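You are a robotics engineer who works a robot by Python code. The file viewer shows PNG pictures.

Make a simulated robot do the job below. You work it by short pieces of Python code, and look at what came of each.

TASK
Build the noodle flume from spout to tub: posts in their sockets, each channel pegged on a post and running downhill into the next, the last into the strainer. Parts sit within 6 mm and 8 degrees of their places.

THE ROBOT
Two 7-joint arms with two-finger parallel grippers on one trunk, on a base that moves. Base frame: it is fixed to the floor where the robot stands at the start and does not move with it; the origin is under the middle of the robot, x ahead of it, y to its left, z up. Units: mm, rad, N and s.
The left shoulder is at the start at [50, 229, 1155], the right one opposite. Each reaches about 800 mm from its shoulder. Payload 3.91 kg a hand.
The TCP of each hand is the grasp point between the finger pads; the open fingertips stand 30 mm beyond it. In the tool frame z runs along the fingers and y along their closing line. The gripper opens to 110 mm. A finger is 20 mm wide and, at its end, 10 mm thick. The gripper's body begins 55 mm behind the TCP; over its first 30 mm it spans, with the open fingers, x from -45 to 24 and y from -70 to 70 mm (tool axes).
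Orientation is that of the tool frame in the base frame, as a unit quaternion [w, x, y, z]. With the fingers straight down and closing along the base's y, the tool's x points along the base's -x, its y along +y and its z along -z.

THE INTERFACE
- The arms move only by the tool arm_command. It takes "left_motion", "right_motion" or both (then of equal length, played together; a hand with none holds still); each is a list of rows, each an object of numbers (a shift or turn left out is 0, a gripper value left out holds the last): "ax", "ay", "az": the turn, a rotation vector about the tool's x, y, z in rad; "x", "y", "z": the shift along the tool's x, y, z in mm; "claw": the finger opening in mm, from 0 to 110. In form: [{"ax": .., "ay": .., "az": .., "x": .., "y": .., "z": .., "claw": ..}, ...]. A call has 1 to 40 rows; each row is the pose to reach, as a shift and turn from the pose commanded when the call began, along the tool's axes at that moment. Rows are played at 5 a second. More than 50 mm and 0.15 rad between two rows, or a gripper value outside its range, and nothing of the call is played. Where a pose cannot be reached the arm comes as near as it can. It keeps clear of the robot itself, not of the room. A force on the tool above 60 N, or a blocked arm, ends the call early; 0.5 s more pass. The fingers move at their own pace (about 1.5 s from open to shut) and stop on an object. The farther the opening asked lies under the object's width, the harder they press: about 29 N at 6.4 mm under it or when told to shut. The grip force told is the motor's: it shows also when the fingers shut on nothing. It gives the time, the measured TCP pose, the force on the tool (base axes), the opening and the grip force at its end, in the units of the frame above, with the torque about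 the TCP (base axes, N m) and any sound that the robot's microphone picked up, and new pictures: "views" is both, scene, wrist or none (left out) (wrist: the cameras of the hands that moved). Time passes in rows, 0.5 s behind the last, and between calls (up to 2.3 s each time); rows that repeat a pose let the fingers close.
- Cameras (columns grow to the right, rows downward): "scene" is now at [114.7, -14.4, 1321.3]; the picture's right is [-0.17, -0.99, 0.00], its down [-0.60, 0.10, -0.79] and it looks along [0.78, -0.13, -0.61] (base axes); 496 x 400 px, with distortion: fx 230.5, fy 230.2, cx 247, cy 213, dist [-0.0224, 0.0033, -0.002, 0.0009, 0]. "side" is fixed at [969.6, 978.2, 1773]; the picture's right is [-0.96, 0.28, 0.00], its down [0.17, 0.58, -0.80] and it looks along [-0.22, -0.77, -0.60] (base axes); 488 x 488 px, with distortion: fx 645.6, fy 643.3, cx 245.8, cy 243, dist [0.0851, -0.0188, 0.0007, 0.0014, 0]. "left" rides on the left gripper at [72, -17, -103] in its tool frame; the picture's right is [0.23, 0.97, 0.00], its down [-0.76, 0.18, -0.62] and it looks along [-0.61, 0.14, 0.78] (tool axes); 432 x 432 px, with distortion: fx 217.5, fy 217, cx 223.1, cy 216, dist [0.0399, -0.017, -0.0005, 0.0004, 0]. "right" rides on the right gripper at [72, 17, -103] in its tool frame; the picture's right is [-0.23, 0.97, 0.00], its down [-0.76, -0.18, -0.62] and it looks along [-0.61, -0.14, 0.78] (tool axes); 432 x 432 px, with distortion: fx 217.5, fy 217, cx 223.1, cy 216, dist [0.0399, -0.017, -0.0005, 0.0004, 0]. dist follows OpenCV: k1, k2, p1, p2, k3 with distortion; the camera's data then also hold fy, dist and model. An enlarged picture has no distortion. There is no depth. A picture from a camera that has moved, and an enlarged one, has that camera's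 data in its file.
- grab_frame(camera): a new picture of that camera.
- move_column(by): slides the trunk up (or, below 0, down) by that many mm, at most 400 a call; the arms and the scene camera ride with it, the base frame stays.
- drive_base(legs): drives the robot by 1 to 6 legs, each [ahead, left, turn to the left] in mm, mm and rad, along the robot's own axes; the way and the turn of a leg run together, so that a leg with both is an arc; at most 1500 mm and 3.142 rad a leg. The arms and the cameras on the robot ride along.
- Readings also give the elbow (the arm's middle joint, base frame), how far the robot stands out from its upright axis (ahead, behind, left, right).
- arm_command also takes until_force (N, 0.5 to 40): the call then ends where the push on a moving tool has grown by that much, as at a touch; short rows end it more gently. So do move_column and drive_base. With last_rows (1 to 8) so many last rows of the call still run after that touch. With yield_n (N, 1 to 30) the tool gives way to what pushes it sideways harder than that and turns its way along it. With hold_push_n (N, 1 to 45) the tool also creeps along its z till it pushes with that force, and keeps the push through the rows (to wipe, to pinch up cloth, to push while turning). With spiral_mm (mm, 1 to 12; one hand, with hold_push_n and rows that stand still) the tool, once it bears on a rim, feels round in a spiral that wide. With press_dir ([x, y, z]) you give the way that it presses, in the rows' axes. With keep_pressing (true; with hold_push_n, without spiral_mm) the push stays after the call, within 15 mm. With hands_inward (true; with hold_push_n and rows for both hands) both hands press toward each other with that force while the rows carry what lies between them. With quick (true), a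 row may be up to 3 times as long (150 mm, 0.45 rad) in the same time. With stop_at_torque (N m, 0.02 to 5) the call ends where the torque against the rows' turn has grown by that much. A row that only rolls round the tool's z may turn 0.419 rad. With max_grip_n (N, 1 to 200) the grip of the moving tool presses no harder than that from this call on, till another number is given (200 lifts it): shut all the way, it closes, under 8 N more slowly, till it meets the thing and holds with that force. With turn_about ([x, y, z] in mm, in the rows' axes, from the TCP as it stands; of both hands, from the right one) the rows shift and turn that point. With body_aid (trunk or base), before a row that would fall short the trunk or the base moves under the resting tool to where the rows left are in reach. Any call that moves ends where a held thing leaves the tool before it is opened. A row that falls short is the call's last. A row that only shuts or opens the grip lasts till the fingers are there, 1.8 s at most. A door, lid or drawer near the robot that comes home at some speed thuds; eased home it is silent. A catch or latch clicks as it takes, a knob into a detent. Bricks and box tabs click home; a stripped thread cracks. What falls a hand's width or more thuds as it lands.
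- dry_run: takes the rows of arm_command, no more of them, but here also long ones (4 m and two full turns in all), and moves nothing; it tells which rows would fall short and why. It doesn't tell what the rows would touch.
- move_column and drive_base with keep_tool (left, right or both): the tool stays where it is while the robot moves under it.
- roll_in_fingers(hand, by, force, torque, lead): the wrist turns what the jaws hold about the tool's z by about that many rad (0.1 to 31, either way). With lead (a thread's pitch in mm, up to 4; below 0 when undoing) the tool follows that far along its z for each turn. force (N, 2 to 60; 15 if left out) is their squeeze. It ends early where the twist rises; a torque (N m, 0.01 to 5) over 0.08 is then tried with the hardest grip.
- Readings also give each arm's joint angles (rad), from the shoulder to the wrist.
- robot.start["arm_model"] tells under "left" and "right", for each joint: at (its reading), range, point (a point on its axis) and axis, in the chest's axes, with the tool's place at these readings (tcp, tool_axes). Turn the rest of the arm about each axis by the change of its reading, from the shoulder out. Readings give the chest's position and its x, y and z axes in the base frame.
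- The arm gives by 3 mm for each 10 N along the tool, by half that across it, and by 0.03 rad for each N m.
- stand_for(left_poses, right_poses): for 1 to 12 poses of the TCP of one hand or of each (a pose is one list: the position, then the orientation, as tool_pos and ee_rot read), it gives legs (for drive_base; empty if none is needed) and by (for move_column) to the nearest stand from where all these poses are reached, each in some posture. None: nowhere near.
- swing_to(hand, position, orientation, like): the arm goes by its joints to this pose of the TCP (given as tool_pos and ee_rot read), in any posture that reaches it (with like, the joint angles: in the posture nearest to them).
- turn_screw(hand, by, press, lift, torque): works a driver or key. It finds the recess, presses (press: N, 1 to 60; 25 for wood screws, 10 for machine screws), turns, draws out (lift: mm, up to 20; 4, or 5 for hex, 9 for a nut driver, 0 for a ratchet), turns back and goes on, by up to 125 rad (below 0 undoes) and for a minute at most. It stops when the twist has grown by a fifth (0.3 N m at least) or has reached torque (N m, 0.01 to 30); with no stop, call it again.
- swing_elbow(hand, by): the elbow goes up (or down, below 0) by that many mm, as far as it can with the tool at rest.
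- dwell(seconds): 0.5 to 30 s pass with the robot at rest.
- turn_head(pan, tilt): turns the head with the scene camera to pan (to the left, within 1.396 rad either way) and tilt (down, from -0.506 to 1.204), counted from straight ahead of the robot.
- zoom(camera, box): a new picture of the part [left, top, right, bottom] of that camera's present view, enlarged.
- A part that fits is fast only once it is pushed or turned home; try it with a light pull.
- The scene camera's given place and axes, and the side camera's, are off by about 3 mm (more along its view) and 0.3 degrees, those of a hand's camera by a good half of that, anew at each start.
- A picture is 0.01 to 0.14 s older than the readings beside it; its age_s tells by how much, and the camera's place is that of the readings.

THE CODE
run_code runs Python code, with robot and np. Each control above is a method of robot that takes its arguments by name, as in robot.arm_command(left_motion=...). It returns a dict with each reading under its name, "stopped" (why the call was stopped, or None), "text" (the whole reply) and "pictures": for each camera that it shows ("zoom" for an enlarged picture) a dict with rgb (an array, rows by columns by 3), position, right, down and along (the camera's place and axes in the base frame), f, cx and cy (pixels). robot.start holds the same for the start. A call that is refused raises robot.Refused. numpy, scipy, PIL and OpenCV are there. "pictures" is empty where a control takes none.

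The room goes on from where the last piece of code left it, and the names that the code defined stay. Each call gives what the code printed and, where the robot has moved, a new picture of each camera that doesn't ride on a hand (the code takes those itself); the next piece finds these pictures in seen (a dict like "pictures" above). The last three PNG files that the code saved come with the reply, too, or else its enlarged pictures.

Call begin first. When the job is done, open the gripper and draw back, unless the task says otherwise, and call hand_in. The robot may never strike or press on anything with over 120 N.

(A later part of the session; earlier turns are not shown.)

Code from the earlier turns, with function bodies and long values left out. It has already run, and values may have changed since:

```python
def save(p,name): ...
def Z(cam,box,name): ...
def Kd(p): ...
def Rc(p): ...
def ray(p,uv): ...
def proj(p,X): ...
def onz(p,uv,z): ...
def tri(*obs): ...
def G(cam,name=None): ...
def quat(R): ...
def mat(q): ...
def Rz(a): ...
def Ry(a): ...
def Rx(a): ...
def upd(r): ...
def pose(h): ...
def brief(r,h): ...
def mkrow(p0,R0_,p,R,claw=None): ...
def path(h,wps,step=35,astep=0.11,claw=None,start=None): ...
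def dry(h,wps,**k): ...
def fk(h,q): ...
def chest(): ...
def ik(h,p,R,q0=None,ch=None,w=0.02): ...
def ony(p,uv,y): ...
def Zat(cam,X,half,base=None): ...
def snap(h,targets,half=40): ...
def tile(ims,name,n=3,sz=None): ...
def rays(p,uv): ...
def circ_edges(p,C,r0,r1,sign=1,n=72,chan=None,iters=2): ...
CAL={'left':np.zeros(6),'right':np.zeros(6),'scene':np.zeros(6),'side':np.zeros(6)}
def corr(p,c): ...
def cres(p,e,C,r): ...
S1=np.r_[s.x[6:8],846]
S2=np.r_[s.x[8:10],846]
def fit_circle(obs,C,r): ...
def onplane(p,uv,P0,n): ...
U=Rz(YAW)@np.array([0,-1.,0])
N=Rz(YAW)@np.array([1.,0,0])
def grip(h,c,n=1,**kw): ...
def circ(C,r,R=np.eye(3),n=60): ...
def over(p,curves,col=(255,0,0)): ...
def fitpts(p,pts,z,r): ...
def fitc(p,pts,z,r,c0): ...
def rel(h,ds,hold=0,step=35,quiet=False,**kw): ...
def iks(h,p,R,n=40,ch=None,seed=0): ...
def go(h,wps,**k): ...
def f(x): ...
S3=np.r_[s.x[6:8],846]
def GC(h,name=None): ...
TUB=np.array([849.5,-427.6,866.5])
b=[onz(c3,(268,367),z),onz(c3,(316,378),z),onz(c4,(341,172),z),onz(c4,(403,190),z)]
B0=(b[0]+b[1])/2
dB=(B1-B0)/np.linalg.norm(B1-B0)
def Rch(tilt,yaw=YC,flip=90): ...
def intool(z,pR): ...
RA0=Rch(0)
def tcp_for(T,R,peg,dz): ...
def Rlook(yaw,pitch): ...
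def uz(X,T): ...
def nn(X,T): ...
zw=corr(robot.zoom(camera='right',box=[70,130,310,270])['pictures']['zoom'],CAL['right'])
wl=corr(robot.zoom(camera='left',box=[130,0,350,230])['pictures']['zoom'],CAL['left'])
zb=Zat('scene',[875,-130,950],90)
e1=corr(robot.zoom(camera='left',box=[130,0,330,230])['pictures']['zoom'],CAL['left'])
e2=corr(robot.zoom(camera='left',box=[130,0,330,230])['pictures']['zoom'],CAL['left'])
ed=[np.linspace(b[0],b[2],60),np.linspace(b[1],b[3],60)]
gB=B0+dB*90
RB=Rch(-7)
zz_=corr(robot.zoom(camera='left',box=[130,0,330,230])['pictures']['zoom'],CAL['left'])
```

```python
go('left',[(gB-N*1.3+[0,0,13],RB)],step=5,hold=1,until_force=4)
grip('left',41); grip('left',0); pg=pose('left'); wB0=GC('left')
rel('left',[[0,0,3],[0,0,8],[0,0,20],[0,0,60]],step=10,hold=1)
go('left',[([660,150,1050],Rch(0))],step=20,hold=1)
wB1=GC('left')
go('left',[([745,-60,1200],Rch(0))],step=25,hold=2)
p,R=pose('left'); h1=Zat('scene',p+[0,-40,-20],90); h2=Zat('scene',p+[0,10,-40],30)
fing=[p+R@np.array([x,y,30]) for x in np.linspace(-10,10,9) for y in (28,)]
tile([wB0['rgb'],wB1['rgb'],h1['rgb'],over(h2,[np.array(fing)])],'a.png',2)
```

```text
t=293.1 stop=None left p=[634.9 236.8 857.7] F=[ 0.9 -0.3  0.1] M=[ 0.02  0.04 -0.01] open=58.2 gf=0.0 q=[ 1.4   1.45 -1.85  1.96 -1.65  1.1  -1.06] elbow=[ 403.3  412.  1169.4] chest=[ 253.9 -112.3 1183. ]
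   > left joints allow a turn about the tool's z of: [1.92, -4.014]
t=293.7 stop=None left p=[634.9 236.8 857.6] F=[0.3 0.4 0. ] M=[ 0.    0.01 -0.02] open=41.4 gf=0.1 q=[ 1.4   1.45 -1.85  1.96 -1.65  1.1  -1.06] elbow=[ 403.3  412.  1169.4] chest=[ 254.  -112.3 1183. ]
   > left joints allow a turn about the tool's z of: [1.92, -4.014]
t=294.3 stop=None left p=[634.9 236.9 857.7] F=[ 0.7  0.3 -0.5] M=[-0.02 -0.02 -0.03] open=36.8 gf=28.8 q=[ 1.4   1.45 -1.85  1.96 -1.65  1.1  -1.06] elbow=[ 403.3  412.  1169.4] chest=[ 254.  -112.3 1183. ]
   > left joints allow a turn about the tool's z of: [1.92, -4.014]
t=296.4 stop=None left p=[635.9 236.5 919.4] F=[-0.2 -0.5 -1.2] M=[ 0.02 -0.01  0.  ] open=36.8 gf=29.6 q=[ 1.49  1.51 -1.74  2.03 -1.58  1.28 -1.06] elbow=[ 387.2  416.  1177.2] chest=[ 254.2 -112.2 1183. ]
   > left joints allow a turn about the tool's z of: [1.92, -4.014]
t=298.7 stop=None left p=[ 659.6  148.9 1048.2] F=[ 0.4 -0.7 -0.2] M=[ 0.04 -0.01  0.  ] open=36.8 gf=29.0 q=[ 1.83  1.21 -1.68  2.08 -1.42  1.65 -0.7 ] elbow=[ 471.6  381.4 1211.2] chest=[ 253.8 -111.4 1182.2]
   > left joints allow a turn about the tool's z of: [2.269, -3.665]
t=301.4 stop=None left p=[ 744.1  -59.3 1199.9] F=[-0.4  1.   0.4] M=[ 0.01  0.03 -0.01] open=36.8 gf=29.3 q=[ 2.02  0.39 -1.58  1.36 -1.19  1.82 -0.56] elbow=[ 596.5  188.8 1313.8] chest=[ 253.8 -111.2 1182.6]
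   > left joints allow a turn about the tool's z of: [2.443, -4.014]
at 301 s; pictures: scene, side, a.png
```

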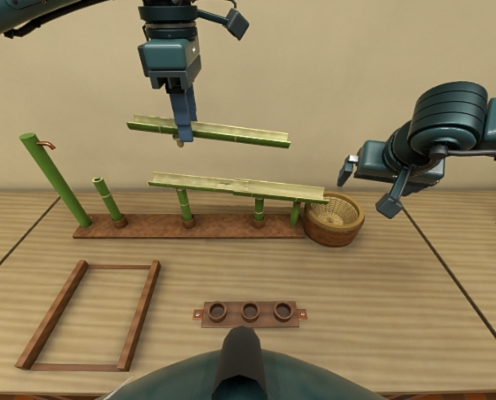

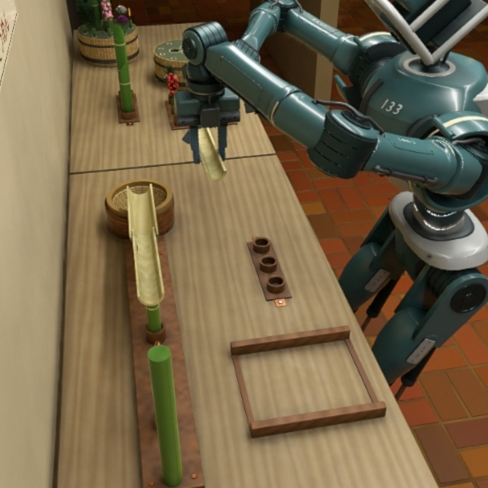

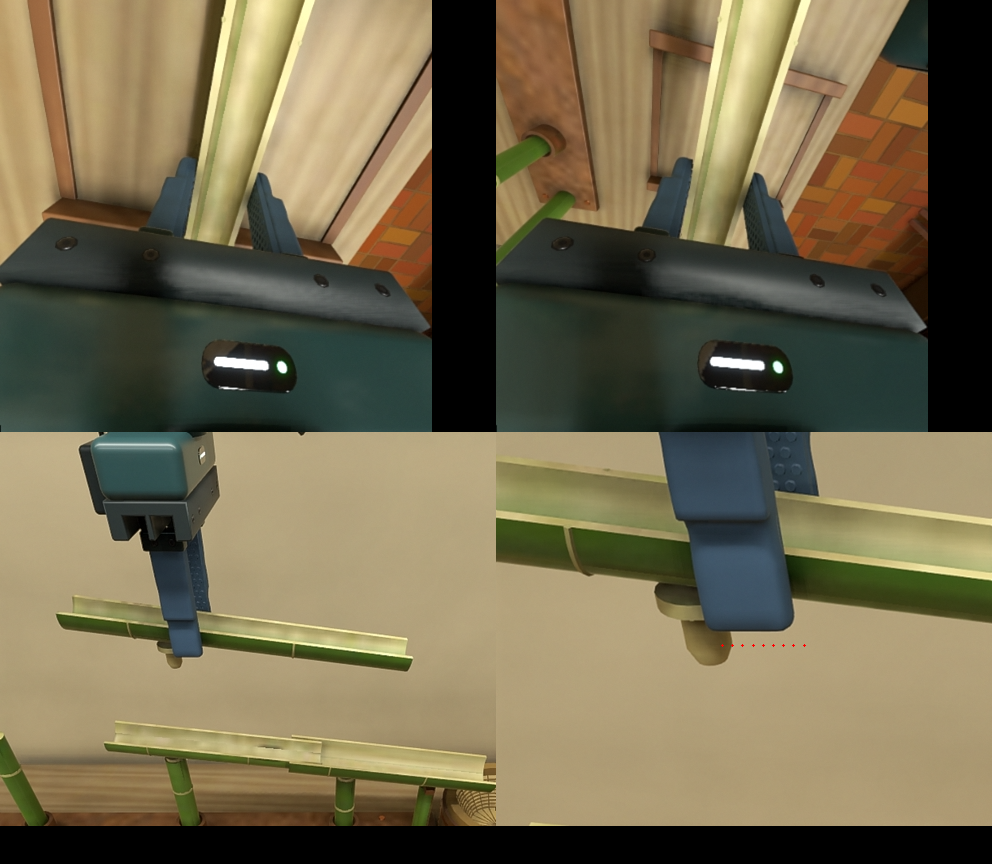

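```python
t=intool(h2,(p,R)); b_=np.array([751-496,631-432])-proj(t,[0,28,30])[0]; print(b_)
tipB=onplane(t,np.array([711-496,661-432])-b_,[0,0,0],[0,1,0]); print(tipB)
PEGB=np.array([tipB[0],0,tipB[2]])
t1_=intool(h1,(p,R)); print('ends',onplane(t1_,np.array([56,614-432])-b_/3,[0,18,0],[0,1,0]),onplane(t1_,np.array([412,657-432])-b_/3,[0,18,0],[0,1,0]))
r=upd(robot.drive_base(legs=[[0,205,0]])); brief(r,'left'); print(r['robot x, y, heading'])
T1=np.array([905.0,230.7,987.]); tg=tcp_for(T1,RA0,PEGB,0); print(tg)
dry('left',[(tg+U*45+[0,0,90],RA0),(tg+U*45+[0,0,18],RA0),(tg+[0,0,16],RA0),(tg+[0,0,-18],RA0)])
go('left',[(tg+U*45+[0,0,100],RA0),(tg+U*45+[0,0,45],RA0)],step=20,hold=1)
go('left',[(tg+U*45+[0,0,17],RA0)],step=5,hold=1,until_force=3)
hs=Zat('scene',T1+[0,10,50],55)
hs2=Zat('scene',T1+U*200+[0,0,10],40)
tile([hs['rgb'],hs2['rgb']],'a.png')
```

```text
[-11.78 -14.37]
[-19.92   0.    52.76]
ends [-91.86  18.     2.06] [167.14  18.    34.23]
t=303.9 stop=None left p=[ 762.9  141.2 1200.1] F=[ 0.1  0.4 -0.3] M=[0.01 0.   0.02] open=36.8 gf=28.8 q=[ 2.02  0.39 -1.58  1.36 -1.19  1.82 -0.56] elbow=[ 616.1  390.2 1310.9] chest=[ 271.9   89.2 1182.4]
[268.4, 89.2, -0.08]
[ 903.26  210.86 1039.76]
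11 rows: every row is in reach
t=306.7 stop=None left p=[ 898.   166.3 1084.8] F=[-0.2  0.2 -0.1] M=[0.01 0.03 0.01] open=36.8 gf=29.4 q=[ 1.77  0.19 -1.68  0.74 -1.39  1.67 -1.02] elbow=[ 648.6  329.  1241.2] chest=[ 271.9   89.7 1182.4]
   > left joints allow a turn about the tool's z of: [1.92, -4.014]
t=308.3 stop=None left p=[ 900.4  166.4 1056.3] F=[-0.1 -0.3 -0.6] M=[ 0.02 -0.01 -0.01] open=36.8 gf=28.9 q=[ 1.73  0.19 -1.69  0.75 -1.41  1.62 -1.02] elbow=[ 650.   325.9 1228.1] chest=[ 272.7   90.8 1182.8]
   > left joints allow a turn about the tool's z of: [1.92, -4.014]
at 308 s; pictures: scene, side, a.png
```

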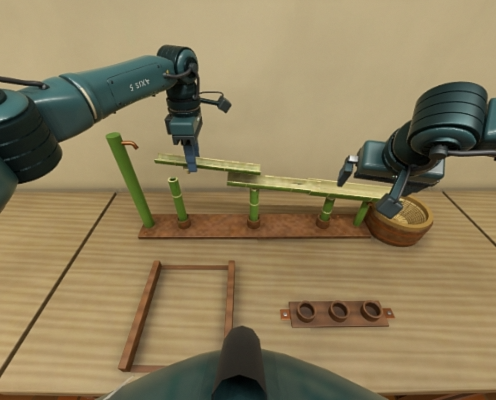

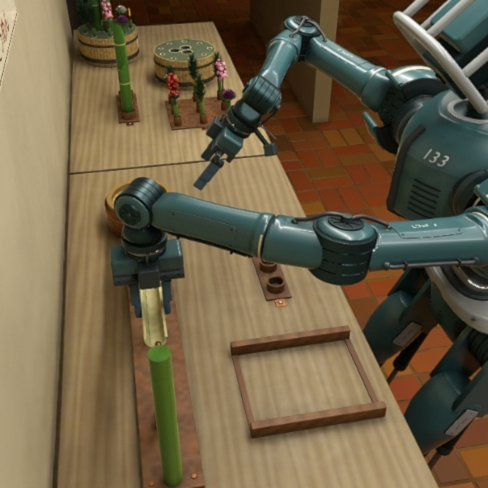

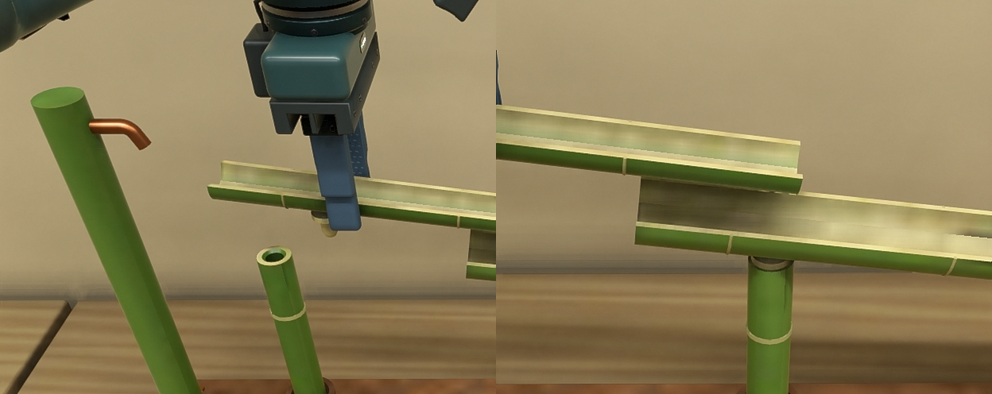

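```python
go('left',[(tg+[0,0,14],RA0)],step=5,hold=2,until_force=3)
hs=Zat('scene',T1+[0,10,50],55)
dry('right',[([715,-50,1080],Rlook(-10,45)),([715,125,1030],Rlook(-3,55)),([752,180,1016],Rlook(-3,55))])
go('right',[([715,-50,1080],Rlook(-10,45)),([715,125,1030],Rlook(-3,55)),([752,180,1016],Rlook(-3,55))],step=30,hold=2)
w=GC('right'); zr=corr(Zat('right',T1+[0,0,12],40),CAL['right'])
p,R=pose('left'); tip=p+R@PEGB
zc=Zat('side',T1+[-2,30,30],40)
zl=corr(robot.zoom(camera='left',box=[160,0,340,240])['pictures']['zoom'],CAL['left']); 
ed=[np.array([p+R@np.array([x,y,12.5+x*np.tan(np.radians(7))]) for x in np.linspace(-60,90,60)]) for y in (-18.3,18.3)]
tile([hs['rgb'],w['rgb'],over(zr,[circ(T1,13),circ(tip,3.7)]),zc['rgb'],over(zl,ed)],'a.png'); print(tip)
```

```text
t=310.7 stop=None left p=[ 903.3  208.9 1054.7] F=[ 0.5 -0.8 -0.5] M=[0.03 0.01 0.01] open=36.8 gf=29.1 q=[ 1.73  0.3  -1.69  0.82 -1.42  1.62 -1.06] elbow=[ 644.7  362.7 1226.8] chest=[ 272.7   90.8 1182.8]
   > left joints allow a turn about the tool's z of: [1.92, -4.014]
13 rows: every row is in reach
t=314.3 stop=None right p=[ 751.1  180.1 1016.1] F=[ 0.1 -0.1 -0.1] M=[-0.01 -0.04 -0.02] open=110.0 gf=0.1 q=[ 1.71 -0.17 -1.88  1.63 -2.39  1.5  -1.21] elbow=[ 608.3  -94.5 1221.6] chest=[ 271.5   91.5 1184. ]
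   > right joints allow a turn about the tool's z of: [4.538, -1.92]
[ 904.96  229.26 1002.12]
at 314 s; pictures: scene, side, a.png
```

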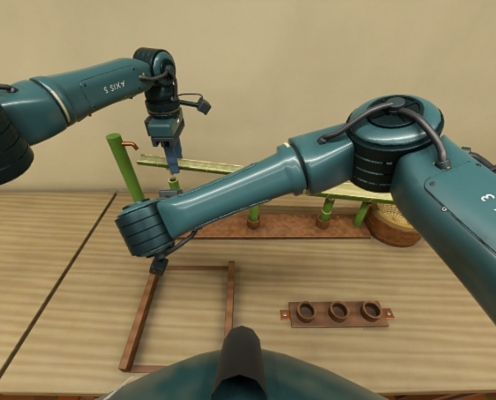

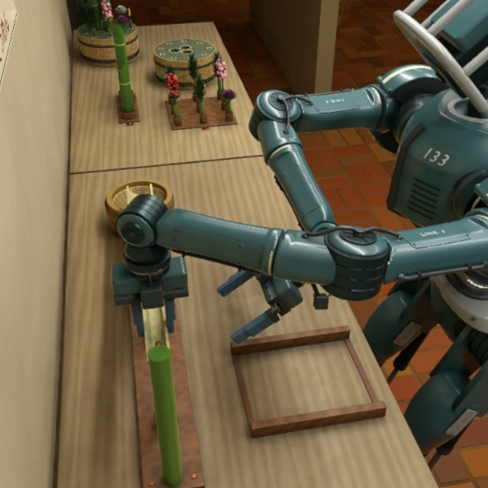

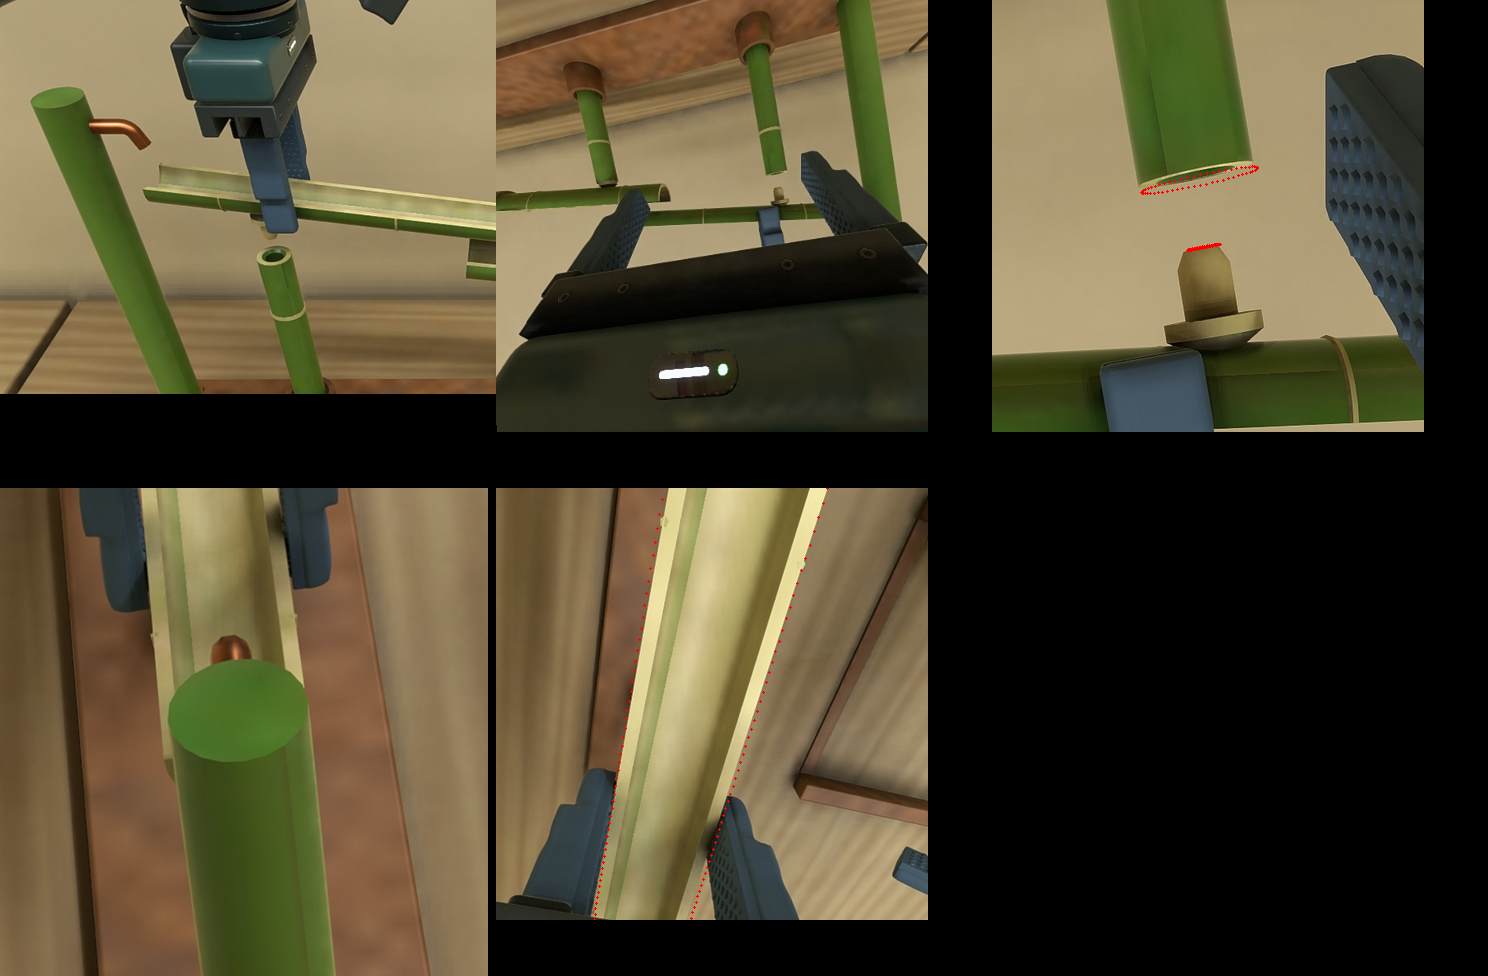

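```python
pt=onplane(zr,(204,175),T1,N); pk=onplane(zr,(211,248),T1,N); pb=onplane(zr,(220,315),T1,N)
print('post',uz(pt,T1),'tip',uz(pk,T1),'base',uz(pb,T1))
a1,_=tri((zr,(204,175)),(hs,(274,256))); a2,_=tri((zr,(211,248)),(hs,(268,236))); print((a2-a1)@U,(a2-a1)@N,(a2-a1)[2])
du=uz(pt,T1)[0]-uz(pk,T1)[0]
rel('left',[U*du+[0,0,-8]],step=4,hold=1,until_force=4)
z0=pose('left')[0][2]
rel('left',[[0,0,-32]],step=1.5,until_force=4)
print(pose('left')[0][2]-z0)
zw=corr(robot.zoom(camera='right',box=[70,130,330,270])['pictures']['zoom'],CAL['right'])
zr=corr(Zat('right',T1+[0,0,5],36),CAL['right'])
tile([zw['rgb'],zr['rgb']],'a.png')
```

```text
post [ 0.36 -1.25] tip [ 1.57 15.38] base [ 2.12 30.85]
0.18213888183396407 0.6869997937544822 17.133448387257545
t=315.2 stop=None left p=[ 902.4  211.2 1047.5] F=[ 0.6  0.4 -0.6] M=[0.01 0.05 0.04] open=36.8 gf=29.1 q=[ 1.71  0.31 -1.7   0.83 -1.42  1.6  -1.06] elbow=[ 646.   364.6 1225.1] chest=[ 271.6   91.6 1184. ]
   > left joints allow a turn about the tool's z of: [1.92, -4.014]
t=319.8 stop=stopped in row 20 (left hand): the force on the tool changed by as much as was asked; the commanded pose now lies on the row's line, as far along as the tool got left p=[ 902.1  210.7 1022.4] F=[0.  0.  0.5] M=[-0.11 -0.01  0.01] open=36.8 gf=29.5 q=[ 1.67  0.32 -1.7   0.85 -1.44  1.56 -1.05] elbow=[ 646.7  369.5 1215.2] chest=[ 271.4   91.6 1184. ]
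   > left joints allow a turn about the tool's z of: [1.92, -4.014]
   > stopped in row 20 (left hand): the force on the tool changed by as much as was asked; the commanded pose now lies on the row's line, as far along as the tool got
-25.100000000000023
at 320 s; pictures: scene, side, a.png
```

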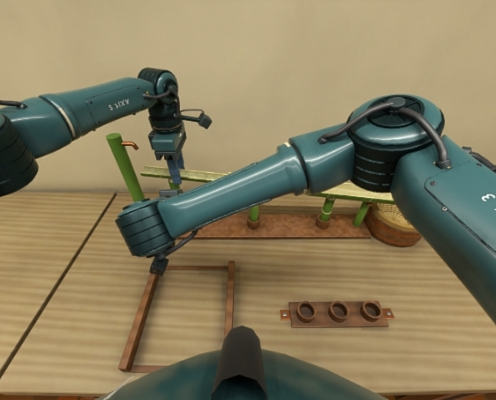

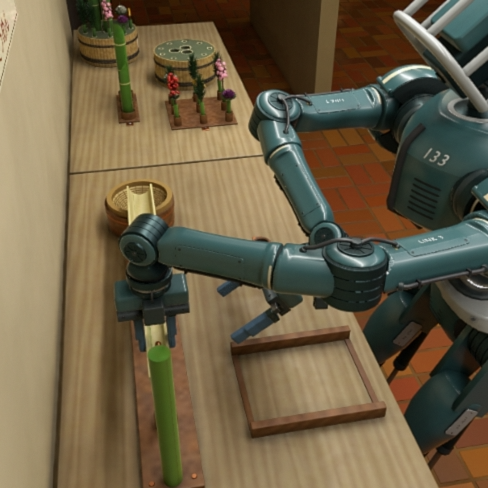

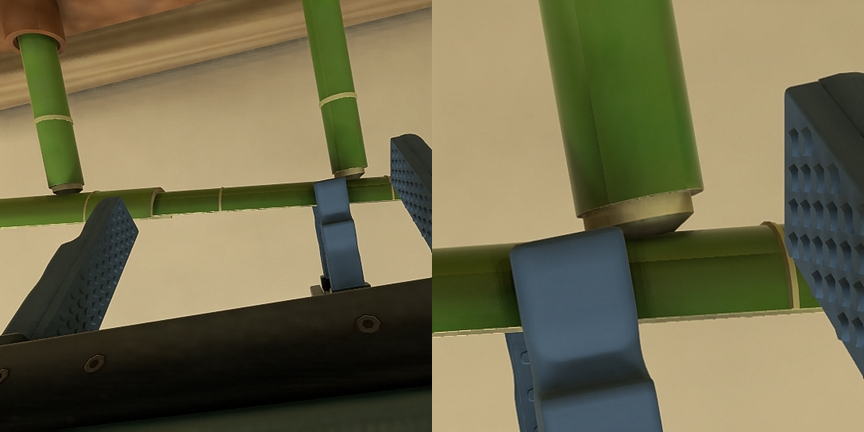

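```python
grip('left',41); grip('left',64)
rel('left',[[0,0,15],[0,0,45],U*20+[0,0,90]],step=10,hold=1)
zw=corr(robot.zoom(camera='right',box=[70,130,330,270])['pictures']['zoom'],CAL['right'])
zr=corr(Zat('right',T1+[0,0,5],36),CAL['right'])
go('right',[([705,125,1030],Rlook(-3,55)),([705,-50,1080],Rlook(-10,45)),([700,-230,1100],Rlook(-20,35))],step=30)
go('left',[([885,130,1115],RA0)],hold=2,claw=90)
wl=corr(robot.zoom(camera='left',box=[130,0,350,230])['pictures']['zoom'],CAL['left'])
tile([zw['rgb'],zr['rgb'],wl['rgb']],'a.png')
```

```text
t=320.4 stop=None left p=[ 902.2  210.6 1022.2] F=[ 0.2 -0.9 -0.5] M=[-0.01  0.    0.01] open=41.5 gf=0.1 q=[ 1.67  0.32 -1.7   0.85 -1.44  1.56 -1.05] elbow=[ 644.8  366.6 1210.6] chest=[ 271.5   91.6 1184. ]
   > left joints allow a turn about the tool's z of: [1.92, -4.014]
t=321.2 stop=None left p=[ 902.2  210.6 1022.2] F=[ 0.3 -0.3 -1.2] M=[-0.02  0.    0.02] open=64.4 gf=0.0 q=[ 1.67  0.32 -1.7   0.85 -1.44  1.56 -1.05] elbow=[ 644.8  366.6 1210.6] chest=[ 271.5   91.6 1184. ]
   > left joints allow a turn about the tool's z of: [1.92, -4.014]
t=323.6 stop=None left p=[ 901.   191.1 1111.7] F=[0.7 0.6 0.1] M=[-0.03 -0.01  0.03] open=64.4 gf=0.0 q=[ 1.8   0.22 -1.66  0.72 -1.4   1.72 -1.08] elbow=[ 640.9  341.  1258.6] chest=[ 271.5   91.6 1184. ]
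   > left joints allow a turn about the tool's z of: [1.92, -4.014]
t=327.5 stop=None right p=[ 699.4 -229.3 1099.5] F=[ 0.4 -0.6 -0.4] M=[ 0.02 -0.03  0.01] open=110.0 gf=0.1 q=[ 2.    1.15 -1.79  2.22 -1.92  1.45 -1.81] elbow=[ 405.8 -428.6 1238.3] chest=[ 271.5   91.7 1184. ]
   > right joints allow a turn about the tool's z of: [4.887, -1.222]
t=328.4 stop=None left p=[ 884.8  130.1 1115.5] F=[-0.1 -0.5  0.7] M=[-0.02 -0.03  0.01] open=89.4 gf=0.0 q=[ 1.81  0.1  -1.64  0.7  -1.38  1.72 -0.98] elbow=[ 642.9  299.6 1253. ] chest=[ 271.6   91.9 1184. ]
   > left joints allow a turn about the tool's z of: [1.92, -4.014]
at 328 s; pictures: scene, side, a.png
```

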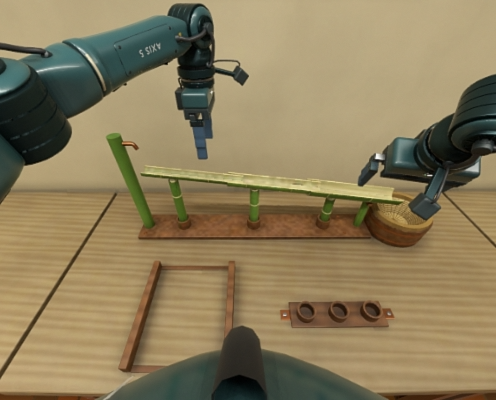

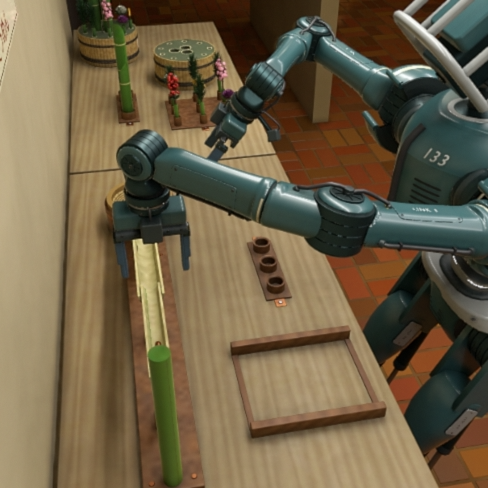

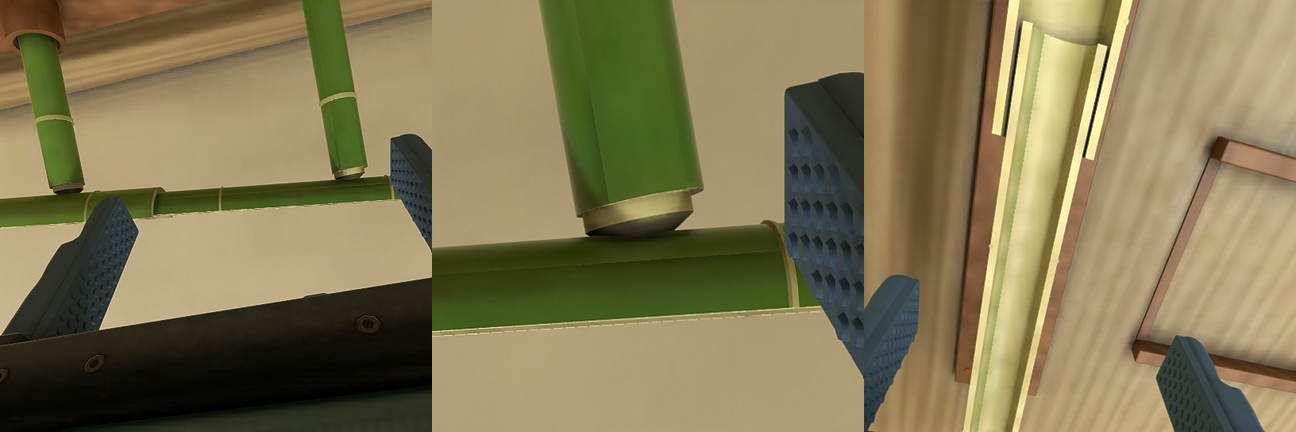

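```python
go('left',[([800,150,1150],RA0),([650,330,1180],RA0)],claw=110,step=30)
go('right',[([670,-330,1190],Rlook(-40,10))],step=30)
r=upd(robot.drive_base(legs=[[-110,-130,0]])); print(r['stopped'],r['robot x, y, heading'])
upd(robot.dwell(seconds=3))
f1=robot.zoom(camera='scene',box=[85,115,245,243])['pictures']['zoom']
f2=robot.zoom(camera='scene',box=[230,125,390,253])['pictures']['zoom']
f3=robot.zoom(camera='side',box=[50,165,250,395])['pictures']['zoom']
axis=lambda u,z: np.r_[(S2+U*u)[:2],z]
tile([f1['rgb'],f2['rgb'],f3['rgb']],'a.png')
```

```text
t=331.2 stop=None left p=[ 648.6  330.1 1179.7] F=[0.6 0.1 0.1] M=[ 0.02 -0.04  0.03] open=110.0 gf=0.1 q=[ 2.02  1.1  -1.46  2.01 -1.15  1.93 -0.57] elbow=[ 505.7  567.7 1258.2] chest=[ 271.1   90.3 1184.1]
   > left joints allow a turn about the tool's z of: [2.443, -3.665]
t=332.8 stop=None right p=[ 670.8 -330.  1190. ] F=[-0.2  0.3  0.7] M=[ 0.03 -0.01 -0.02] open=110.0 gf=0.0 q=[ 2.19  1.17 -1.73  1.72 -1.43  1.87 -1.99] elbow=[ 393.  -430.  1263.5] chest=[ 270.6   91.4 1184.1]
   > right joints allow a turn about the tool's z of: [4.887, -0.873]
None [152.8, -29.5, -0.083]
at 338 s; pictures: scene, side, a.png
```

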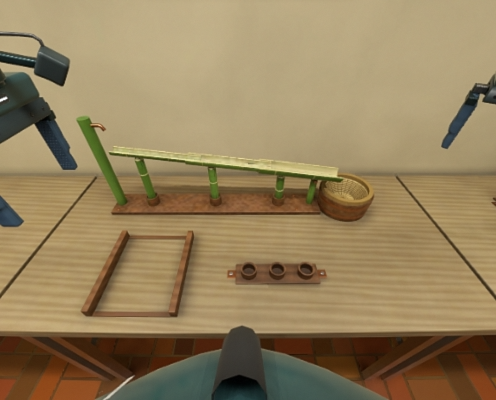

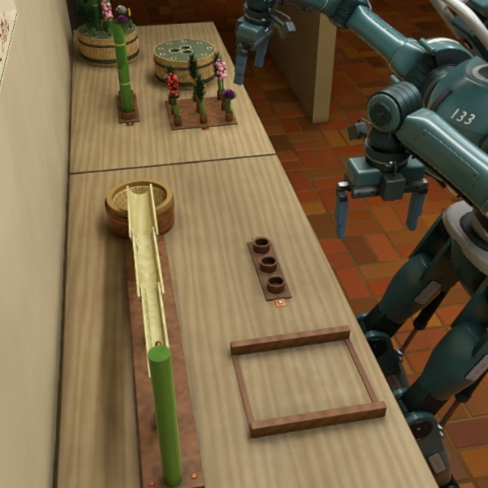

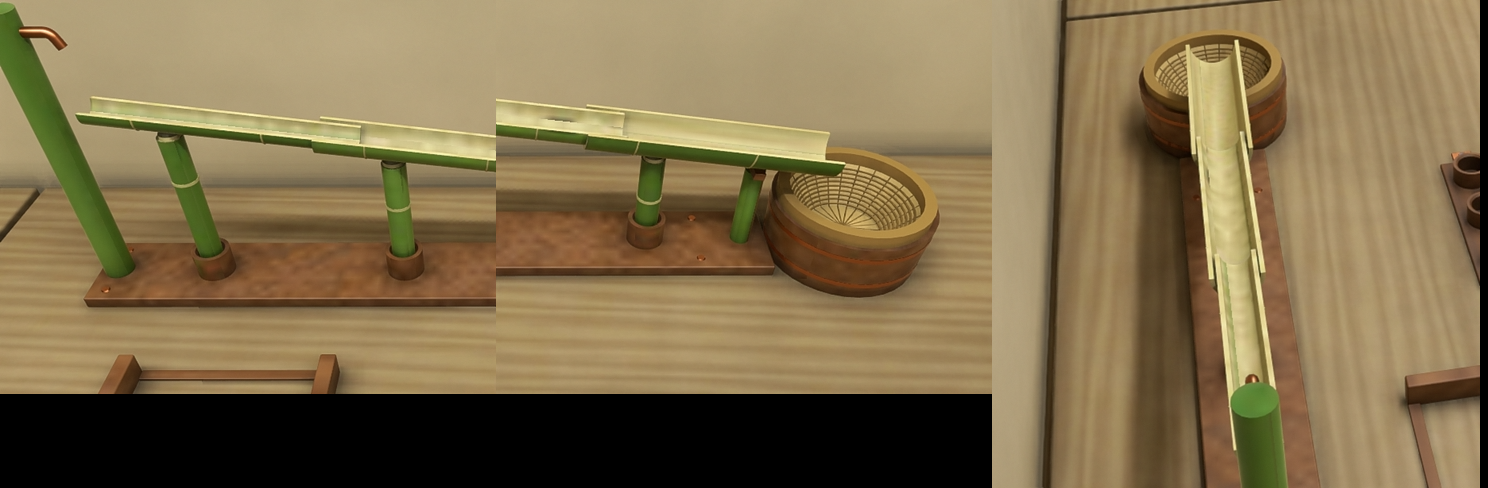

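```python
g1=robot.zoom(camera='side',box=[100,170,185,255])['pictures']['zoom']
ax=(TUB-S1)[:2]; ax/=np.linalg.norm(ax); Ua=np.r_[ax,0]; Na=np.array([-ax[1],ax[0],0])
def loc(X): d=X-S1; return np.array([d@Ua,d@Na,X[2]])
def mid(pairs):
    P=[tri(*o)[0] for o in pairs]; return loc(np.mean(P,0)), np.round([loc(x) for x in P],1).tolist()
print('A low',mid([((f2,(333,132)),(f3,(195,46))),((f2,(349,162)),(f3,(245,41)))]))
print('A high',mid([((f2,(91,105)),(f3,(202,160))),((f2,(92,137)),(f3,(259,149)))]))
print('C high',mid([((f1,(320,117)),(f3,(219,279))),((f1,(312,141)),(f3,(271,272)))]))
print('B high',loc(tri((f1,(91,98)),(f3,(242,448)))[0]))
print('spout top',loc(tri((f1,(0,8)),(f3,(263,400)))[0]))
print('sockets',loc(S2),loc(S3),loc(TUB))
save(g1,'a.png')
```

```text
A low (array([615.56,  -4.19, 943.57]), [[615.9, 24.2, 943.2], [615.2, -32.6, 943.9]])
A high (array([359.18,  -1.17, 971.49]), [[358.9, 27.7, 970.8], [359.5, -30.1, 972.2]])
C high (array([141.89,  -2.05, 999.03]), [[141.4, 20.1, 999.5], [142.4, -24.2, 998.6]])
B high [ -74.5    13.52 1024.23]
spout top [-113.03   -2.74 1113.48]
sockets [216.84  -1.45 846.  ] [435.06  -0.63 846.  ] [660.11   0.   866.5 ]
at 338 s; pictures: a.png
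```

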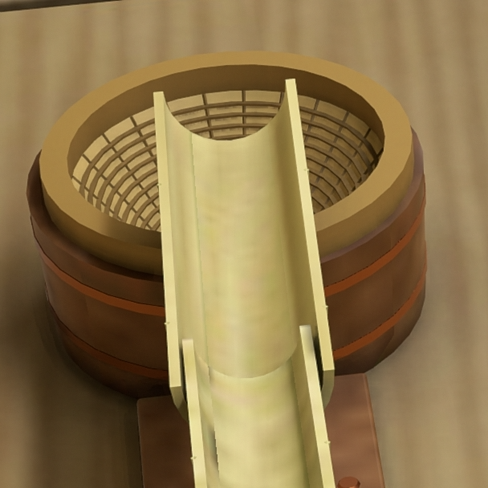

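Request:
hand_in()

```text
Handed in.
```

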